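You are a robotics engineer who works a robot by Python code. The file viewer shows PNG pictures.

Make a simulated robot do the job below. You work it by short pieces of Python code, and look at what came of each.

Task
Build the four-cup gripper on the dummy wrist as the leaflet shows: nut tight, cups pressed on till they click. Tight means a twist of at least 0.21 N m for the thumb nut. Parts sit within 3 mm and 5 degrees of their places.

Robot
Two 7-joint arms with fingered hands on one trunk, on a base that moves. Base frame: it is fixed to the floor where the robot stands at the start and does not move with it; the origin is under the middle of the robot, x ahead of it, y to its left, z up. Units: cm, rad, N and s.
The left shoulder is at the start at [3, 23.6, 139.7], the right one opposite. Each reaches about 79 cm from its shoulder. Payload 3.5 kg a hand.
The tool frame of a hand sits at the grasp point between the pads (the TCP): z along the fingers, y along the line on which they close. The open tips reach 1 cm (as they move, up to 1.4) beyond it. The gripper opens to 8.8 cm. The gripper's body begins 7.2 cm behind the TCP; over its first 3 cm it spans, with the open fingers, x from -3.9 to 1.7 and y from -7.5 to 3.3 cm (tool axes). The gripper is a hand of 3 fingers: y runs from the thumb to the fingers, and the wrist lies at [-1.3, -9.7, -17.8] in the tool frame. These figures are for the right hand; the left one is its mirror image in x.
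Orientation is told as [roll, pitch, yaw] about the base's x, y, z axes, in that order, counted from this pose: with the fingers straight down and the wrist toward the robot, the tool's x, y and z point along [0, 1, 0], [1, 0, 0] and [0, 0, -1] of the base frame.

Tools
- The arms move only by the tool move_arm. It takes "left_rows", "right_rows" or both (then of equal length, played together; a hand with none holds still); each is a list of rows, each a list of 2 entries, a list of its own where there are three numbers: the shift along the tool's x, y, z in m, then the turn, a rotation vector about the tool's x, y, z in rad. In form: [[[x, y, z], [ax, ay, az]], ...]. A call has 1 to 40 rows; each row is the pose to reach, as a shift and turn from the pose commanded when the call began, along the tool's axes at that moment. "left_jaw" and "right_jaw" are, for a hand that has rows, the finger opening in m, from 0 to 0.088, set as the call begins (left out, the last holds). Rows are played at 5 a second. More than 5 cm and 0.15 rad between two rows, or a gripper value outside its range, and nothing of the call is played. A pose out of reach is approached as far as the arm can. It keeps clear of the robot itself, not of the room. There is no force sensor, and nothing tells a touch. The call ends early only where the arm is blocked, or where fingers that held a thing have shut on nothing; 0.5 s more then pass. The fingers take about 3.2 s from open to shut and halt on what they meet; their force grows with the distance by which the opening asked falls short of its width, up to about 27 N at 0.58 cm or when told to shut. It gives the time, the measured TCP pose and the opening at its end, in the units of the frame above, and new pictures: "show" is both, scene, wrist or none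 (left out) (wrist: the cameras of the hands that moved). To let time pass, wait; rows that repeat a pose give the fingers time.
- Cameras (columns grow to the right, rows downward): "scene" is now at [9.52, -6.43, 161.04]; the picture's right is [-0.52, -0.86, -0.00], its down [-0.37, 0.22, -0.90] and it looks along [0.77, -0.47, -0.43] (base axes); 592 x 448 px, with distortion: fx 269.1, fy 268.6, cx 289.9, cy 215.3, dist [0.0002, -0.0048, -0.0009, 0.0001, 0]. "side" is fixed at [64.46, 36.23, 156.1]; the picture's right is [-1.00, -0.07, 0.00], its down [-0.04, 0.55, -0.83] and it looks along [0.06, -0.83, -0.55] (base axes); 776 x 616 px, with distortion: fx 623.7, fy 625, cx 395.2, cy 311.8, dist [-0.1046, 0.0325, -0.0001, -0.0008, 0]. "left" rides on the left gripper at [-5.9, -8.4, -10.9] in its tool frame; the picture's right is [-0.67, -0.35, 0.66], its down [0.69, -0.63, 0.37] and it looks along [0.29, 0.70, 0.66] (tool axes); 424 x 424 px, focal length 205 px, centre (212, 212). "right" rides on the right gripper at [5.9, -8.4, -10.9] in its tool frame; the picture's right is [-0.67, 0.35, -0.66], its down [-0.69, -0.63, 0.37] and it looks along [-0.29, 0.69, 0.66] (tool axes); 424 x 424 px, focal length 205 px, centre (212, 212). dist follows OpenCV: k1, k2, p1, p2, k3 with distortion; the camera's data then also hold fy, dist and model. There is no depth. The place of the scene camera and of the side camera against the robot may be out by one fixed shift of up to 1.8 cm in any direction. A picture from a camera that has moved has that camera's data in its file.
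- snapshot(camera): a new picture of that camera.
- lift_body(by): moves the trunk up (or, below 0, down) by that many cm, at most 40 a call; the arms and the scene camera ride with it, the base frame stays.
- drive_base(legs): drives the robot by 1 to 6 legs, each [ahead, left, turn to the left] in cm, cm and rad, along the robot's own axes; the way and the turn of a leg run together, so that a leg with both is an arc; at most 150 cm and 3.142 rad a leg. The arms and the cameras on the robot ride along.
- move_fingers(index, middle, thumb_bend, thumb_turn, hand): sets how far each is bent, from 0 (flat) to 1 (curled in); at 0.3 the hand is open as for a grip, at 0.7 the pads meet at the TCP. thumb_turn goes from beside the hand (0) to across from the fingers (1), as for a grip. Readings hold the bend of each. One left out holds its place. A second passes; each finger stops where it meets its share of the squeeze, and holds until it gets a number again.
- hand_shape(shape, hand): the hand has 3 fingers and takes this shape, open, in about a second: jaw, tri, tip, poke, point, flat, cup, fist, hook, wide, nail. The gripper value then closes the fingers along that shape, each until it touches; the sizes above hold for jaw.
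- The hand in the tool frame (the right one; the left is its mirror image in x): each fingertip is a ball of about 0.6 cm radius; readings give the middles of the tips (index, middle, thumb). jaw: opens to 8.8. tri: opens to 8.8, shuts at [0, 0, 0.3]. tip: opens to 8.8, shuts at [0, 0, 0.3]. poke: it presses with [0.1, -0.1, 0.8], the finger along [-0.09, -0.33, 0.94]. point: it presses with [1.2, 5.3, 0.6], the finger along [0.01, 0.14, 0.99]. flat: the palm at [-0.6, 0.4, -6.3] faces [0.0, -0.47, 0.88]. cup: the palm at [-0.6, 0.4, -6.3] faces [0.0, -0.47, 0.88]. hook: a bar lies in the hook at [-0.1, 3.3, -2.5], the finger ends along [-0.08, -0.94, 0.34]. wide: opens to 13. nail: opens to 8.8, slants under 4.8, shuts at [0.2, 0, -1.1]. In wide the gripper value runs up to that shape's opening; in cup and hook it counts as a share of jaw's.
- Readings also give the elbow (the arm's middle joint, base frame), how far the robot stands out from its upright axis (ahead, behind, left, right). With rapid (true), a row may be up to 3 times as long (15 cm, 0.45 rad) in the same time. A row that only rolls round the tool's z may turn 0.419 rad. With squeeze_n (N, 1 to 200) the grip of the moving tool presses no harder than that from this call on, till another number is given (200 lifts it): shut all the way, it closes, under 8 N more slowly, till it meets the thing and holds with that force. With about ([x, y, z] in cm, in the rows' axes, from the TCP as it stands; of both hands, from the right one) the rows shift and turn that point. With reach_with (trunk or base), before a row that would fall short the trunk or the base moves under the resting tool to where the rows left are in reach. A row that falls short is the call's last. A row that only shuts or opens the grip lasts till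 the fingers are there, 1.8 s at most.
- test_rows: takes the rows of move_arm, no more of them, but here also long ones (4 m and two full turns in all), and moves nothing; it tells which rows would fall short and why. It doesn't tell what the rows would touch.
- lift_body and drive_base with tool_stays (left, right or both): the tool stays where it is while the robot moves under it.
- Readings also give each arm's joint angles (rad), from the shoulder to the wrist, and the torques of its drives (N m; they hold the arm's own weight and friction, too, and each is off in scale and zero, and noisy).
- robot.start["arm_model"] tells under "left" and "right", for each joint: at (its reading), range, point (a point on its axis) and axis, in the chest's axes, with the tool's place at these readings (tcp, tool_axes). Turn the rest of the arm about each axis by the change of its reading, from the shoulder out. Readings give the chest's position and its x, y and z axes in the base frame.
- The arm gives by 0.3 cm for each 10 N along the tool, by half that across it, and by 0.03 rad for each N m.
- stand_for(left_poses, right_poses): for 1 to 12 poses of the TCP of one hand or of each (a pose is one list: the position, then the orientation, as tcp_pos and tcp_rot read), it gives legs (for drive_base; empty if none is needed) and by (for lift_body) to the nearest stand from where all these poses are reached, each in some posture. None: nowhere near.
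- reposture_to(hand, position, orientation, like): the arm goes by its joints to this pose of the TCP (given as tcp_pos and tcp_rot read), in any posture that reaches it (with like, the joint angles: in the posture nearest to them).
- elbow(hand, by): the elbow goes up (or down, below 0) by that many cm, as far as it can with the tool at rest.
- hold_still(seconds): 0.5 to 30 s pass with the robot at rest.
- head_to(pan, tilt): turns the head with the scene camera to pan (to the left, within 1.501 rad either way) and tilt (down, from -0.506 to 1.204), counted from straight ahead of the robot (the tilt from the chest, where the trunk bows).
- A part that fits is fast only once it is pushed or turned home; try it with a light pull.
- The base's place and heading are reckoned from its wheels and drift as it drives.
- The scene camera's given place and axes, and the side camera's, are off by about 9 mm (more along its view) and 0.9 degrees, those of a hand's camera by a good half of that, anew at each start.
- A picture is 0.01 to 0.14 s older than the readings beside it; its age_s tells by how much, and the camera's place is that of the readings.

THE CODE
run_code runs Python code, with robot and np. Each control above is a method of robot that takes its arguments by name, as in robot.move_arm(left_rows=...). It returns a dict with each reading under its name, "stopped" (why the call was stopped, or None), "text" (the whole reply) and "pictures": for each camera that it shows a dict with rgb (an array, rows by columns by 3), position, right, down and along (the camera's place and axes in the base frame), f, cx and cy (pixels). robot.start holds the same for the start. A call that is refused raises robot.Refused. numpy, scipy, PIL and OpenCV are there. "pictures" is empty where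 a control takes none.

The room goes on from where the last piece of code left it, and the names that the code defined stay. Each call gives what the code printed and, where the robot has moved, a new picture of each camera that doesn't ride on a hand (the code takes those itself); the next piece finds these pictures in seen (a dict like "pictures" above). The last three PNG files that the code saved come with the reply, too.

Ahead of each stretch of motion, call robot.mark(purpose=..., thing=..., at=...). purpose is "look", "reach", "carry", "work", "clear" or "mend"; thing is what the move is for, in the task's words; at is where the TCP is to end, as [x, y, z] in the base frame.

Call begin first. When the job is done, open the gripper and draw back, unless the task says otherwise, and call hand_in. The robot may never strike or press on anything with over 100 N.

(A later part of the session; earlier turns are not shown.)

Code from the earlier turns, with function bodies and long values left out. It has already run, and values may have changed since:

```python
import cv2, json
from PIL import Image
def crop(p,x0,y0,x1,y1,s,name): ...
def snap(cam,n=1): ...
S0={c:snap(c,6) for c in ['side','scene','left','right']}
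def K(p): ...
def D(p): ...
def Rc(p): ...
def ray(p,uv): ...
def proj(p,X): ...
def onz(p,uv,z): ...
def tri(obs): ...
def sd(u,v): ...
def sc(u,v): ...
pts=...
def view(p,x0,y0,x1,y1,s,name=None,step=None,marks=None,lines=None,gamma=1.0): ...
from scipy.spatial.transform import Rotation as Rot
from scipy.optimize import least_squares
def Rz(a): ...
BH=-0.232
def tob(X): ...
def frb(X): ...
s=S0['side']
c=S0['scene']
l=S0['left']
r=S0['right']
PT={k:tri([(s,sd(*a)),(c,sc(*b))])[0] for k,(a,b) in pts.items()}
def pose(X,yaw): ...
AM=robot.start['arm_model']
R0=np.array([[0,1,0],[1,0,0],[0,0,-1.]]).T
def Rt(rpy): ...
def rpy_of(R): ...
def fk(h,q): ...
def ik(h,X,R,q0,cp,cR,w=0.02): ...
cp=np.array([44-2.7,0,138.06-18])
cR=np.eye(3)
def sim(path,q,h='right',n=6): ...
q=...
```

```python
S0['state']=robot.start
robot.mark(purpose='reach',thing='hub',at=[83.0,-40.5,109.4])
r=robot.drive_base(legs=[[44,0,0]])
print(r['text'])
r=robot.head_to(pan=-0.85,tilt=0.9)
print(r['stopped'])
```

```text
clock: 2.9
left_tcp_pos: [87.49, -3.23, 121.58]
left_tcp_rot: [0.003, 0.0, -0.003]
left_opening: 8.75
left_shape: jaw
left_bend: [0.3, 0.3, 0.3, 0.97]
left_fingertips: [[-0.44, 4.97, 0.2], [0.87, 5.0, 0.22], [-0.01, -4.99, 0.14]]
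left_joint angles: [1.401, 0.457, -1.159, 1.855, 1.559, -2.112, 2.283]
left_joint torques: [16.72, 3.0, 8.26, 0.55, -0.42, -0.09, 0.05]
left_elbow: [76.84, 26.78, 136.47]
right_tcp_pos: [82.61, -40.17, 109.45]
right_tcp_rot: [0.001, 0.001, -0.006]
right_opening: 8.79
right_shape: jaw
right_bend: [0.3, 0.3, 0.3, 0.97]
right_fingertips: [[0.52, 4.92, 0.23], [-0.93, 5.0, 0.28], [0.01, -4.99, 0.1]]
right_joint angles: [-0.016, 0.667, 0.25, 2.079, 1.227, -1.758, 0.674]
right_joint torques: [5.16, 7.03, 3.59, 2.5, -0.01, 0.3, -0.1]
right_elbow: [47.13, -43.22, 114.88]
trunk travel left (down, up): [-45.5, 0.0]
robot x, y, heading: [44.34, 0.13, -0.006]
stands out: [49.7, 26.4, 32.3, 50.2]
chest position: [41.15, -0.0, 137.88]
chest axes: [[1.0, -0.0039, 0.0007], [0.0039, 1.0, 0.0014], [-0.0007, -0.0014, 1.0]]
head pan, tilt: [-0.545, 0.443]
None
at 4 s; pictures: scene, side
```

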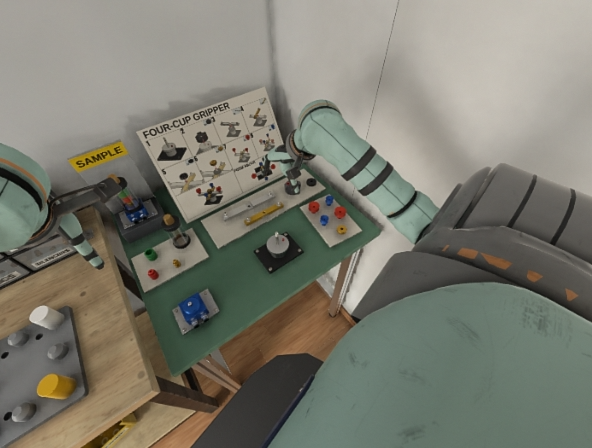

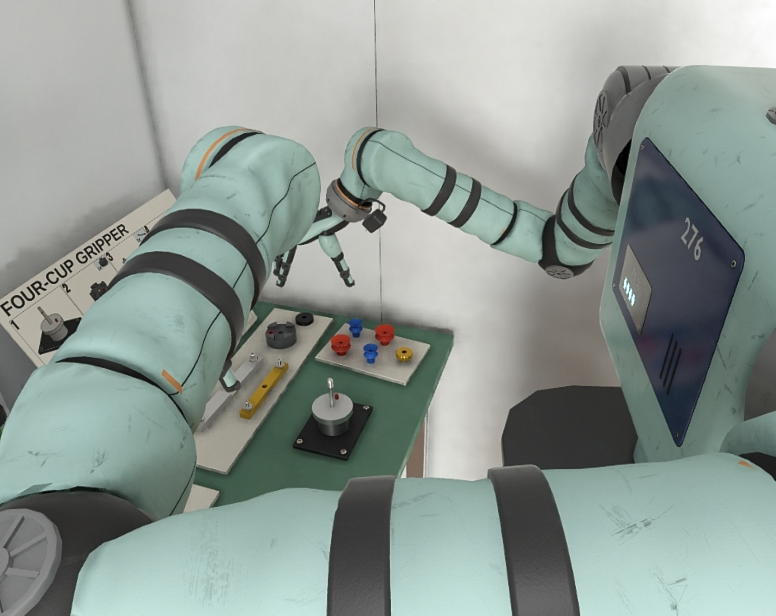

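```python
SH={'0':S0}
def shot(name,cams=('side','scene','right'),n=4):
    d={}
    for cam in cams:
        rs=[robot.snapshot(camera=cam) for i in range(n)]
        p=dict(rs[-1]['pictures'][cam]); p['rgb']=np.mean([np.asarray(q['pictures'][cam]['rgb'],np.float32) for q in rs],0)
        d[cam]=p
    d['state']={k:v for k,v in rs[-1].items() if k!='pictures'}
    SH[name]=d
    return d
S1=shot('1',('side','scene','right','left'))
print(S1['state'])
for k in ('side','scene','right','left'): print(k,{a:b for a,b in S1[k].items() if a!='rgb'})
view(S1['right'],0,0,424,424,3,'a.png',20)
view(S1['left'],0,0,424,424,3,'b.png',20)
```

```text
{'stopped': None, 'text': 'taken', 'taken': ''}
side {'position': array([ 64.46,  36.23, 156.1 ]), 'right': array([-0.997, -0.072,  0.   ]), 'down': array([-0.04 ,  0.551, -0.834]), 'along': array([ 0.06 , -0.832, -0.552]), 'f': 623.7, 'cx': 395.2, 'cy': 311.8, 'fy': 625.0, 'dist': array([-0.105,  0.033, -0.   , -0.001,  0.   ]), 'model': 'radial', 'age_s': 0.096}
scene {'position': array([ 49.57,  -7.16, 156.08]), 'right': array([-0.754, -0.656,  0.001]), 'down': array([-0.515,  0.591, -0.621]), 'along': array([ 0.408, -0.469, -0.783]), 'f': 269.1, 'cx': 289.9, 'cy': 215.3, 'fy': 268.6, 'dist': array([ 0.   , -0.005, -0.001,  0.   ,  0.   ]), 'model': 'radial', 'age_s': 0.092}
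right {'position': array([ 74.73, -34.4 , 120.4 ]), 'right': array([ 0.348, -0.673,  0.653]), 'down': array([-0.632, -0.682, -0.367]), 'along': array([ 0.692, -0.285, -0.663]), 'f': 205.4, 'cx': 212.0, 'cy': 212.0, 'age_s': 0.09}
left {'position': array([ 79.37,  -9.08, 132.43]), 'right': array([-0.352, -0.667, -0.657]), 'down': array([-0.628,  0.689, -0.363]), 'along': array([ 0.694,  0.284, -0.661]), 'f': 205.4, 'cx': 212.0, 'cy': 212.0, 'age_s': 0.071}
at 4 s; pictures: a.png, b.png
```

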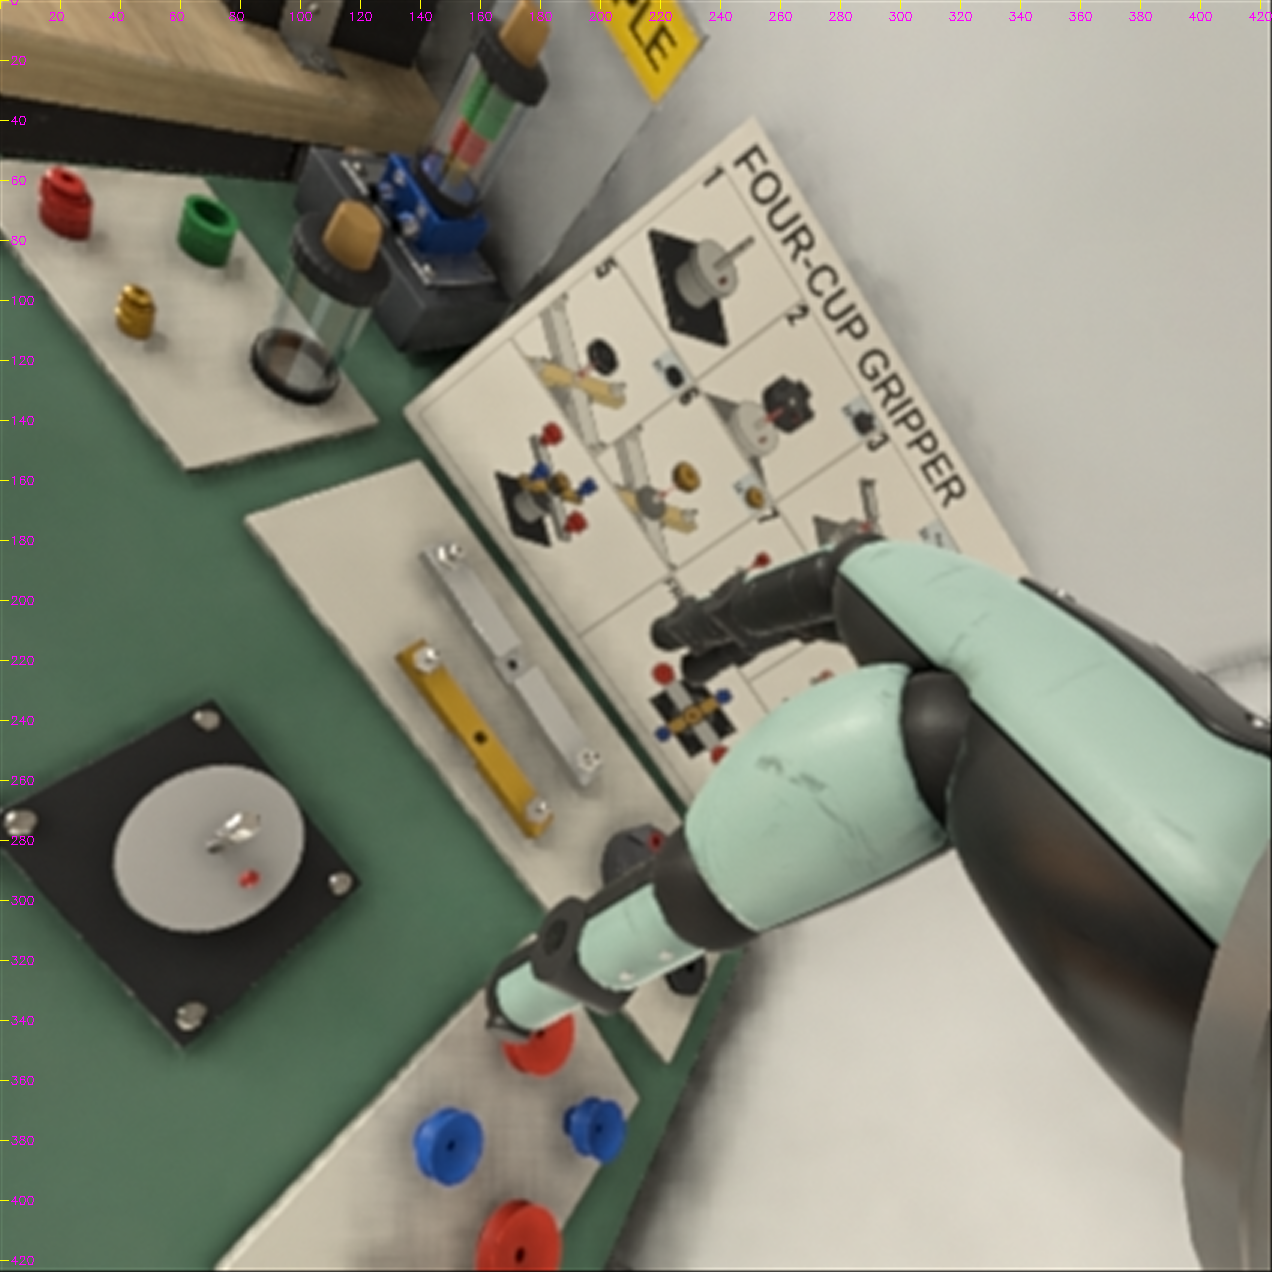

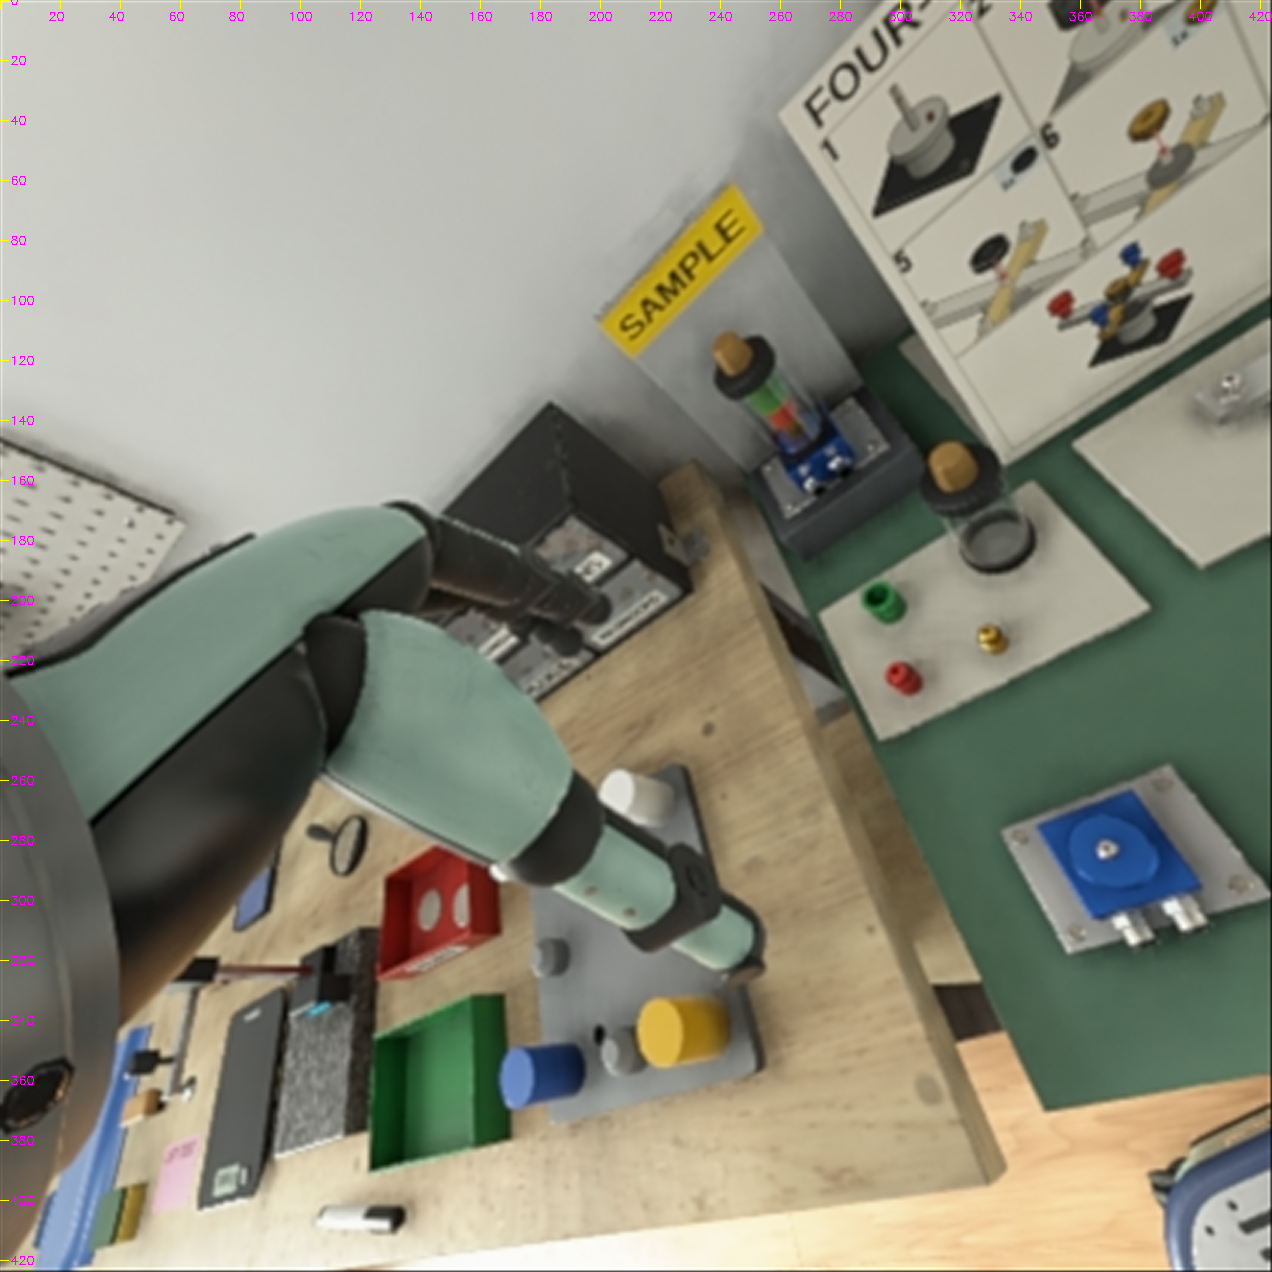

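```python
r1=S1['right']
for k,uv in [('studtop',(83,275)),('pin',(84,292.5)),('gold',(160,245.5)),('silver',(170.7,221)),('blue2',(150.5,382)),('blue1',(199.5,377)),('mat1',(81.5,172)),('mat2',(222.5,354)),('mat5',(140,153)),('plate2',(70.5,233)),('plate3',(61.5,349.5))]:
    X,e=tri([(r1,uv),(S0['side'],sd(*pts[k][0]))])
    print(k,tob(X),e,tob(onz(r1,uv,PT[k][2])-PT[k]))
print('edge',tob(onz(r1,(200,423),84.3)),tob(onz(r1,(247,320),84.3)))
l1=S1['left']
print('wood corner',tob(tri([(l1,(329,394.5)),(S0['left'],(226,214))])[0]), 'valve',tob(tri([(l1,(368.5,283)),(S0['side'],(263,548))])[0]))
STATE=dict(r); 
CMD={}
def meas(h='right'): return np.array(STATE[h+'_tcp_pos'],float),Rt(STATE[h+'_tcp_rot'])
def sync(h='right'): CMD[h]=meas(h)
def Ry(psi,roll=0,pitch=0): return Rt([roll,pitch,np.radians(psi)+BH])
def interp(a,b,t):
    return a[0]*(1-t)+b[0]*t, Rot.from_rotvec(t*Rot.from_matrix(b[1]@a[1].T).as_rotvec()).as_matrix()@a[1]
def path(start,wps,v=3.5,w=0.13,blend=3.0,acc=2.0,nrows=None):
    W=[start]+[(np.array(p,float),R) for p,R in wps]
    def L(a,b): return max(np.linalg.norm(a[0]-b[0])/v,np.linalg.norm(Rot.from_matrix(b[1]@a[1].T).as_rotvec())/w)
    bl=[blend]*len(W) if np.isscalar(blend) else [0]+list(blend)
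    dense=[W[0]];cur=W[0]
    for i in range(1,len(W)):
        if i<len(W)-1 and bl[i]>0:
            d0=max(np.linalg.norm(W[i][0]-W[i-1][0]),1e-6);d1=max(np.linalg.norm(W[i+1][0]-W[i][0]),1e-6)
            a=interp(W[i],W[i-1],min(.5,bl[i]/d0));b=interp(W[i],W[i+1],min(.5,bl[i]/d1))
            dense+=[interp(cur,a,t) for t in np.linspace(0,1,11)[1:]]
            dense+=[interp(interp(a,W[i],t),interp(W[i],b,t),t) for t in np.linspace(0,1,21)[1:]];cur=b
        else:
            dense+=[interp(cur,W[i],t) for t in np.linspace(0,1,11)[1:]];cur=W[i]
    s=np.r_[0,np.cumsum([L(a,b)+1e-9 for a,b in zip(dense[:-1],dense[1:])])]
    n=1
    while True:
        k=np.arange(n)+.5; prof=np.minimum(1,np.minimum((k+.25)/acc,(n-k+.25)/acc))
        if (nrows is None and prof.sum()>=s[-1]) or n==nrows: break
        n+=1
    out=[]
    for x in np.cumsum(prof)/prof.sum()*s[-1]:
        j=min(max(np.searchsorted(s,x),1),len(s)-1)
        out.append(interp(dense[j-1],dense[j],min(1,(x-s[j-1])/(s[j]-s[j-1]))))
    return out
def torows(start,poses):
    p0,R=start
    return [[(R.T@(p-p0)/100).tolist(),Rot.from_matrix(R.T@Q).as_rotvec().tolist()] for p,Q in poses]
LOG=[]
def rep(r,h='right'):
    global STATE
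    STATE={k:v for k,v in r.items() if k!='pictures'};LOG.append(STATE)
    p,R=meas(h);e=STATE[h+'_tcp_rot']
    print('t',r['clock'],'stop',r['stopped'],'| B',tob(p).round(2),'rp',e[:2],'psi %.2f'%np.degrees(e[2]-BH),'open',r[h+'_opening'],'| meas-cmd',tob(p-CMD[h][0]).round(2),Rot.from_matrix(R@CMD[h][1].T).as_rotvec().round(3))
    print('   q',r[h+'_joint angles'],'tau',r[h+'_joint torques'],'elb',tob(r[h+'_elbow']).round(1),'chest',r['chest position'],'tips',r[h+'_fingertips'])
    extra=[l for l in r['text'].split('\n') if not any(l.startswith(k) for k in robot.start.keys())]
    if extra: print('   TEXT',extra)
rep.__globals__['STATE']=STATE
print(STATE['right_tcp_pos'],STATE['right_tcp_rot'],STATE['left_tcp_pos'],STATE['left_tcp_rot'],STATE['chest position'],STATE['chest axes'])
for h in ('right','left'):
    for st,p in [(robot.start,robot.start['pictures'][h]),(STATE,S1[h])]:
        R=Rt(st[h+'_tcp_rot']);print(h,R.T@(p['position']-st[h+'_tcp_pos']),(R.T@Rc(p)).T.ravel())
sync('right');sync('left')
pr=path(CMD['right'],[(frb([104.5,-36.3,110.5]),Ry(24))],nrows=13)
pl=path(CMD['left'],[(frb([80,14,114]),Ry(-75))],nrows=13)
print(robot.test_rows(right_rows=torows(CMD['right'],pr),left_rows=torows(CMD['left'],pl))['text'])
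p,R=meas();wr=p+R@[-1.3,-9.7,-17.8]
view(S1['side'],250,100,470,310,5,'a.png',20,marks=proj(S1['side'],[wr,p]+[p+R@t for t in np.array(STATE['right_fingertips'])]))
view(S1['scene'],240,80,400,220,7,'b.png',20,marks=proj(S1['scene'],[wr,p]+[p+R@t for t in np.array(STATE['right_fingertips'])]))
```

```text
studtop [ 86.17  -16.524  95.733] [0.48, 0.48] [0.592 1.278 0.   ]
pin [ 86.188 -18.306  91.041] [0.56, 0.56] [0.698 1.571 0.   ]
gold [ 99.973 -20.128  87.931] [0.34, 0.34] [0.518 1.72  0.   ]
silver [105.65  -17.849  87.242] [0.29, 0.29] [0.532 1.911 0.   ]
blue2 [ 85.64  -32.72   89.864] [0.62, 0.62] [0.461 2.009 0.   ]
blue1 [ 90.257 -38.075  90.944] [0.46, 0.46] [0.121 2.282 0.   ]
mat1 [97.769 -2.543 85.864] [0.5, 0.5] [0.657 1.905 0.   ]
mat2 [ 96.528 -42.105  88.139] [0.42, 0.42] [0.363 2.104 0.   ]
mat5 [110.626  -2.559  85.955] [0.45, 0.45] [1.107 1.968 0.   ]
plate2 [ 90.639 -10.593  86.031] [0.53, 0.53] [0.615 1.757 0.   ]
plate3 [ 81.828 -22.452  85.959] [0.62, 0.62] [0.672 1.546 0.   ]
edge [ 88.658 -46.988  84.3  ] [108.869 -47.429  84.3  ]
wood corner [73.531 24.808 87.811] valve [84.78  10.961 90.827]
[82.86, -40.31, 109.52] [0.004, 0.005, -0.002] [87.61, -3.25, 121.43] [0.002, 0.002, -0.003] [41.38, 0.07, 137.92] [[1.0, -0.004, -0.0018], [0.004, 1.0, 0.0013], [0.0018, -0.0013, 1.0]]
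right [  5.852  -8.371 -10.89 ] [-0.67   0.349 -0.656 -0.686 -0.63   0.365 -0.285  0.694  0.661]
right [  5.937  -8.196 -10.815] [-0.67   0.346 -0.657 -0.685 -0.629  0.367 -0.287  0.696  0.658]
left [ -5.765  -8.195 -10.852] [-0.669 -0.347  0.658  0.686 -0.629  0.366  0.287  0.696  0.658]
left [ -5.833  -8.244 -10.995] [-0.669 -0.349  0.656  0.686 -0.629  0.366  0.285  0.695  0.66 ]
every row is in reach
left fingertips at the last pose, as now bent (base frame): [[80.7, -9.5, 114.1], [82.1, -9.6, 114.0], [80.9, 0.4, 114.2]]
right fingertips at the last pose, as now bent (base frame): [[98.0, -57.8, 110.5], [98.3, -59.2, 110.4], [88.3, -60.1, 110.5]]
at 4 s; pictures: scene, side, a.png, b.png
```

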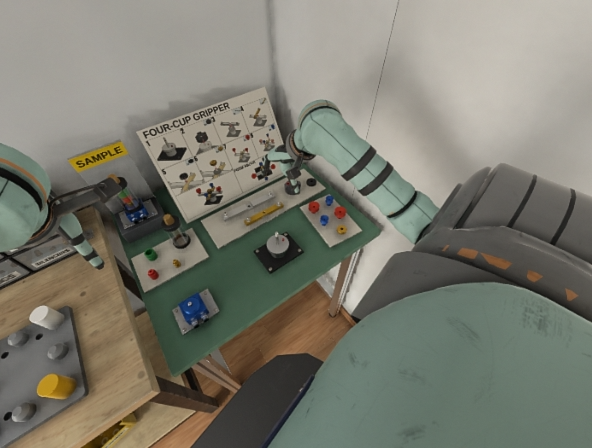

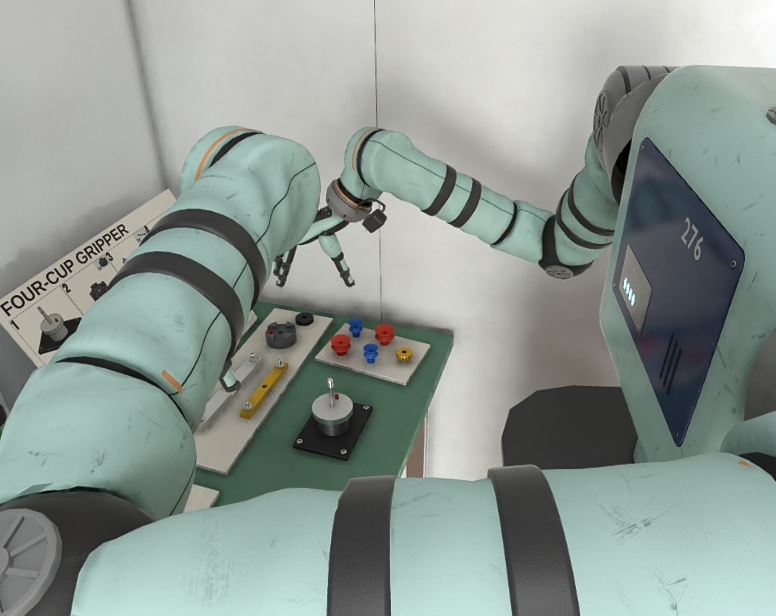

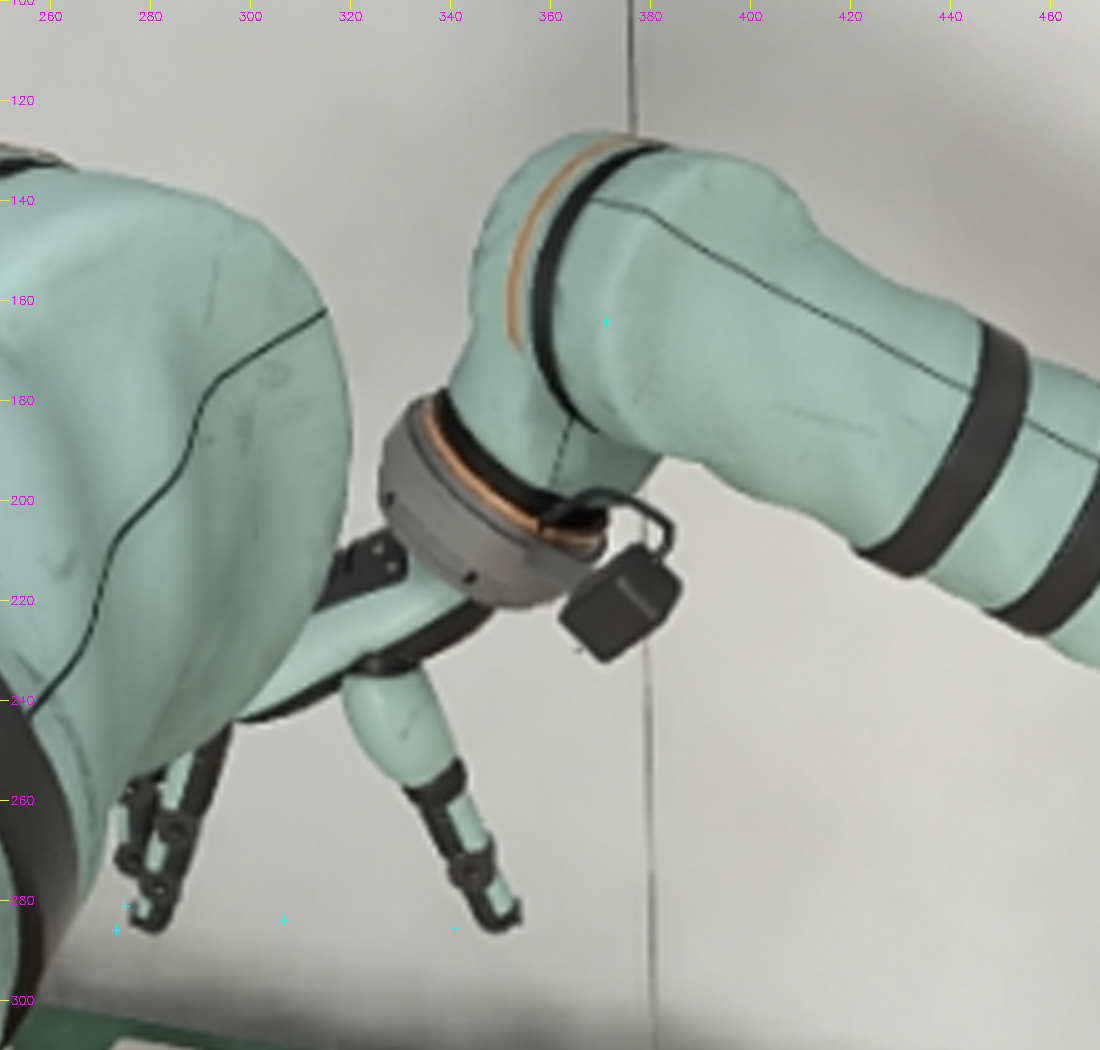

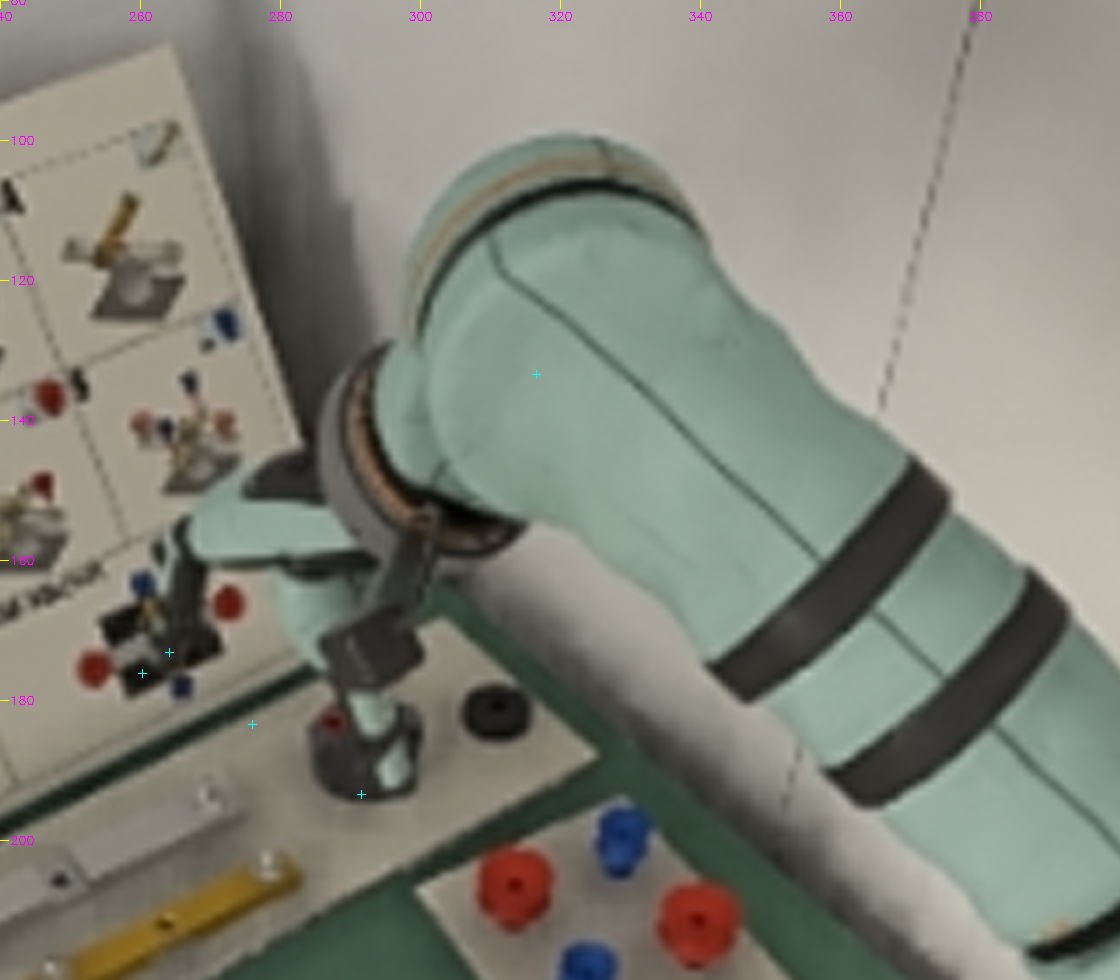

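```python
def go(wps,jaw=None,h='right',test=False,pre=0,post=0,extra=None,**kw):
    poses=[CMD[h]]*pre+(path(CMD[h],wps,**kw) if wps else [])
    poses+=[poses[-1]]*post
    rows=torows(CMD[h],poses)
    if test:
        t=robot.test_rows(**{h+'_rows':rows})['text'];print(len(rows),'rows:',t);return t
    a={h+'_rows':rows}
    if jaw is not None: a[h+'_jaw']=jaw/100
    if extra: a.update(extra)
    r=robot.move_arm(**a);CMD[h]=poses[-1];rep(r,h);return r
def mark(purpose,thing,at): robot.mark(purpose=purpose,thing=thing,at=[round(float(x),2) for x in at])
pr=path(CMD['right'],[(frb([105,-34.6,110.5]),Ry(26))],nrows=13)
pl=path(CMD['left'],[(frb([79,15,114]),Ry(-75))],nrows=13)
mark('reach','hub',frb([105,-34.6,94.5]))
r=robot.move_arm(right_rows=torows(CMD['right'],pr),left_rows=torows(CMD['left'],pl),right_jaw=0.07)
CMD['right']=pr[-1];CMD['left']=pl[-1]
rep(r);rep(r,'left')
if not r['stopped']:
    S2=shot('2',('side','scene','right','left'));S2['state']=STATE
    r=robot.lift_body(by=-16)
    for h in CMD: CMD[h]=(CMD[h][0]-[0,0,16],CMD[h][1])
    rep(r);rep(r,'left');print(r['text'])
    S3=shot('3',('side','scene','right','left'));S3['state']=STATE
    view(S2['right'],0,0,424,424,3,'a.png',20)
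    view(S3['right'],0,0,424,424,3,'b.png',20)
    view(S3['left'],0,0,424,424,3,'c.png',20)
```

```text
t 8.0 stop None | B [105.03 -34.63 110.62] rp [-0.001, -0.003] psi 25.84 open 6.96 | meas-cmd [ 0.03 -0.03  0.12] [-0.    -0.003 -0.003]
   q [0.52, 0.867, 0.311, 0.972, 1.452, -1.574, -0.258] tau [9.89, 11.91, 2.93, 2.84, 0.33, 0.33, -0.12] elb [ 69.4 -30.9 124.1] chest [41.32, 0.03, 138.03] tips [[0.62, 4.2, 0.46], [-0.89, 4.14, 0.19], [-0.01, -4.25, 0.18]]
   TEXT ["left joints allow a turn about the tool's z of: [1.92, -1.745]", "right joints allow a turn about the tool's z of: [2.269, -0.349]"]
t 8.0 stop None | B [ 79.01  15.16 114.31] rp [0.002, 0.0] psi -74.94 open 8.75 | meas-cmd [0.01 0.16 0.31] [ 0.    -0.002  0.001]
   q [1.023, 0.578, -1.0, 1.897, 1.689, -1.349, 0.208] tau [17.0, 2.52, 7.6, 1.79, 0.17, 0.24, 0.0] elb [ 63.4  49.2 127.2] chest [41.32, 0.03, 138.03] tips [[-0.44, 4.97, 0.2], [0.87, 5.0, 0.22], [-0.01, -4.99, 0.14]]
   TEXT ["left joints allow a turn about the tool's z of: [1.92, -1.745]", "right joints allow a turn about the tool's z of: [2.269, -0.349]"]
t 10.6 stop None | B [104.84 -34.45  94.81] rp [-0.001, 0.0] psi 25.84 open 6.96 | meas-cmd [-0.16  0.15  0.31] [-0.001 -0.    -0.003]
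   q [0.435, 1.007, 0.185, 1.11, 1.627, -1.477, -0.182] tau [8.41, 12.35, 4.01, 2.19, 0.23, 0.37, -0.08] elb [ 68.9 -33.8 108.4] chest [43.35, -0.02, 122.0] tips [[0.62, 4.2, 0.46], [-0.89, 4.14, 0.19], [-0.01, -4.25, 0.18]]
t 10.6 stop None | B [78.89 15.16 98.39] rp [0.004, 0.0] psi -74.89 open 8.75 | meas-cmd [-0.11  0.16  0.39] [ 0.    -0.004  0.002]
   q [1.246, 0.698, -1.196, 1.993, 1.66, -1.122, 0.271] tau [16.14, 3.29, 8.8, 1.13, 0.01, 0.22, -0.03] elb [ 66.3  51.6 116. ] chest [43.35, -0.02, 122.0] tips [[-0.44, 4.97, 0.2], [0.87, 5.0, 0.22], [-0.01, -4.99, 0.14]]
clock: 10.6
left_tcp_pos: [80.26, -3.38, 98.39]
left_tcp_rot: [0.004, 0.0, -1.539]
left_opening: 8.75
left_shape: jaw
left_bend: [0.3, 0.3, 0.3, 0.97]
left_fingertips: [[-0.44, 4.97, 0.2], [0.87, 5.0, 0.22], [-0.01, -4.99, 0.14]]
left_joint angles: [1.246, 0.698, -1.196, 1.993, 1.66, -1.122, 0.271]
left_joint torques: [16.14, 3.29, 8.8, 1.13, 0.01, 0.22, -0.03]
left_elbow: [76.42, 34.99, 115.95]
right_tcp_pos: [94.11, -57.63, 94.81]
right_tcp_rot: [-0.001, 0.0, 0.219]
right_opening: 6.96
right_shape: jaw
right_bend: [0.38, 0.39, 0.39, 0.98]
right_fingertips: [[0.62, 4.2, 0.46], [-0.89, 4.14, 0.19], [-0.01, -4.25, 0.18]]
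right_joint angles: [0.435, 1.007, 0.185, 1.11, 1.627, -1.477, -0.182]
right_joint torques: [8.41, 12.35, 4.01, 2.19, 0.23, 0.37, -0.08]
right_elbow: [59.27, -48.69, 108.44]
trunk travel left (down, up): [-29.5, 16.0]
robot x, y, heading: [44.33, 0.13, -0.006]
stands out: [56.6, 26.4, 40.4, 66.5]
chest position: [43.35, -0.02, 122.0]
chest axes: [[0.9975, -0.0039, -0.0709], [0.004, 1.0, 0.0015], [0.0708, -0.0017, 0.9975]]
head pan, tilt: [-0.85, 0.899]
at 11 s; pictures: scene, side, a.png, b.png, c.png
```

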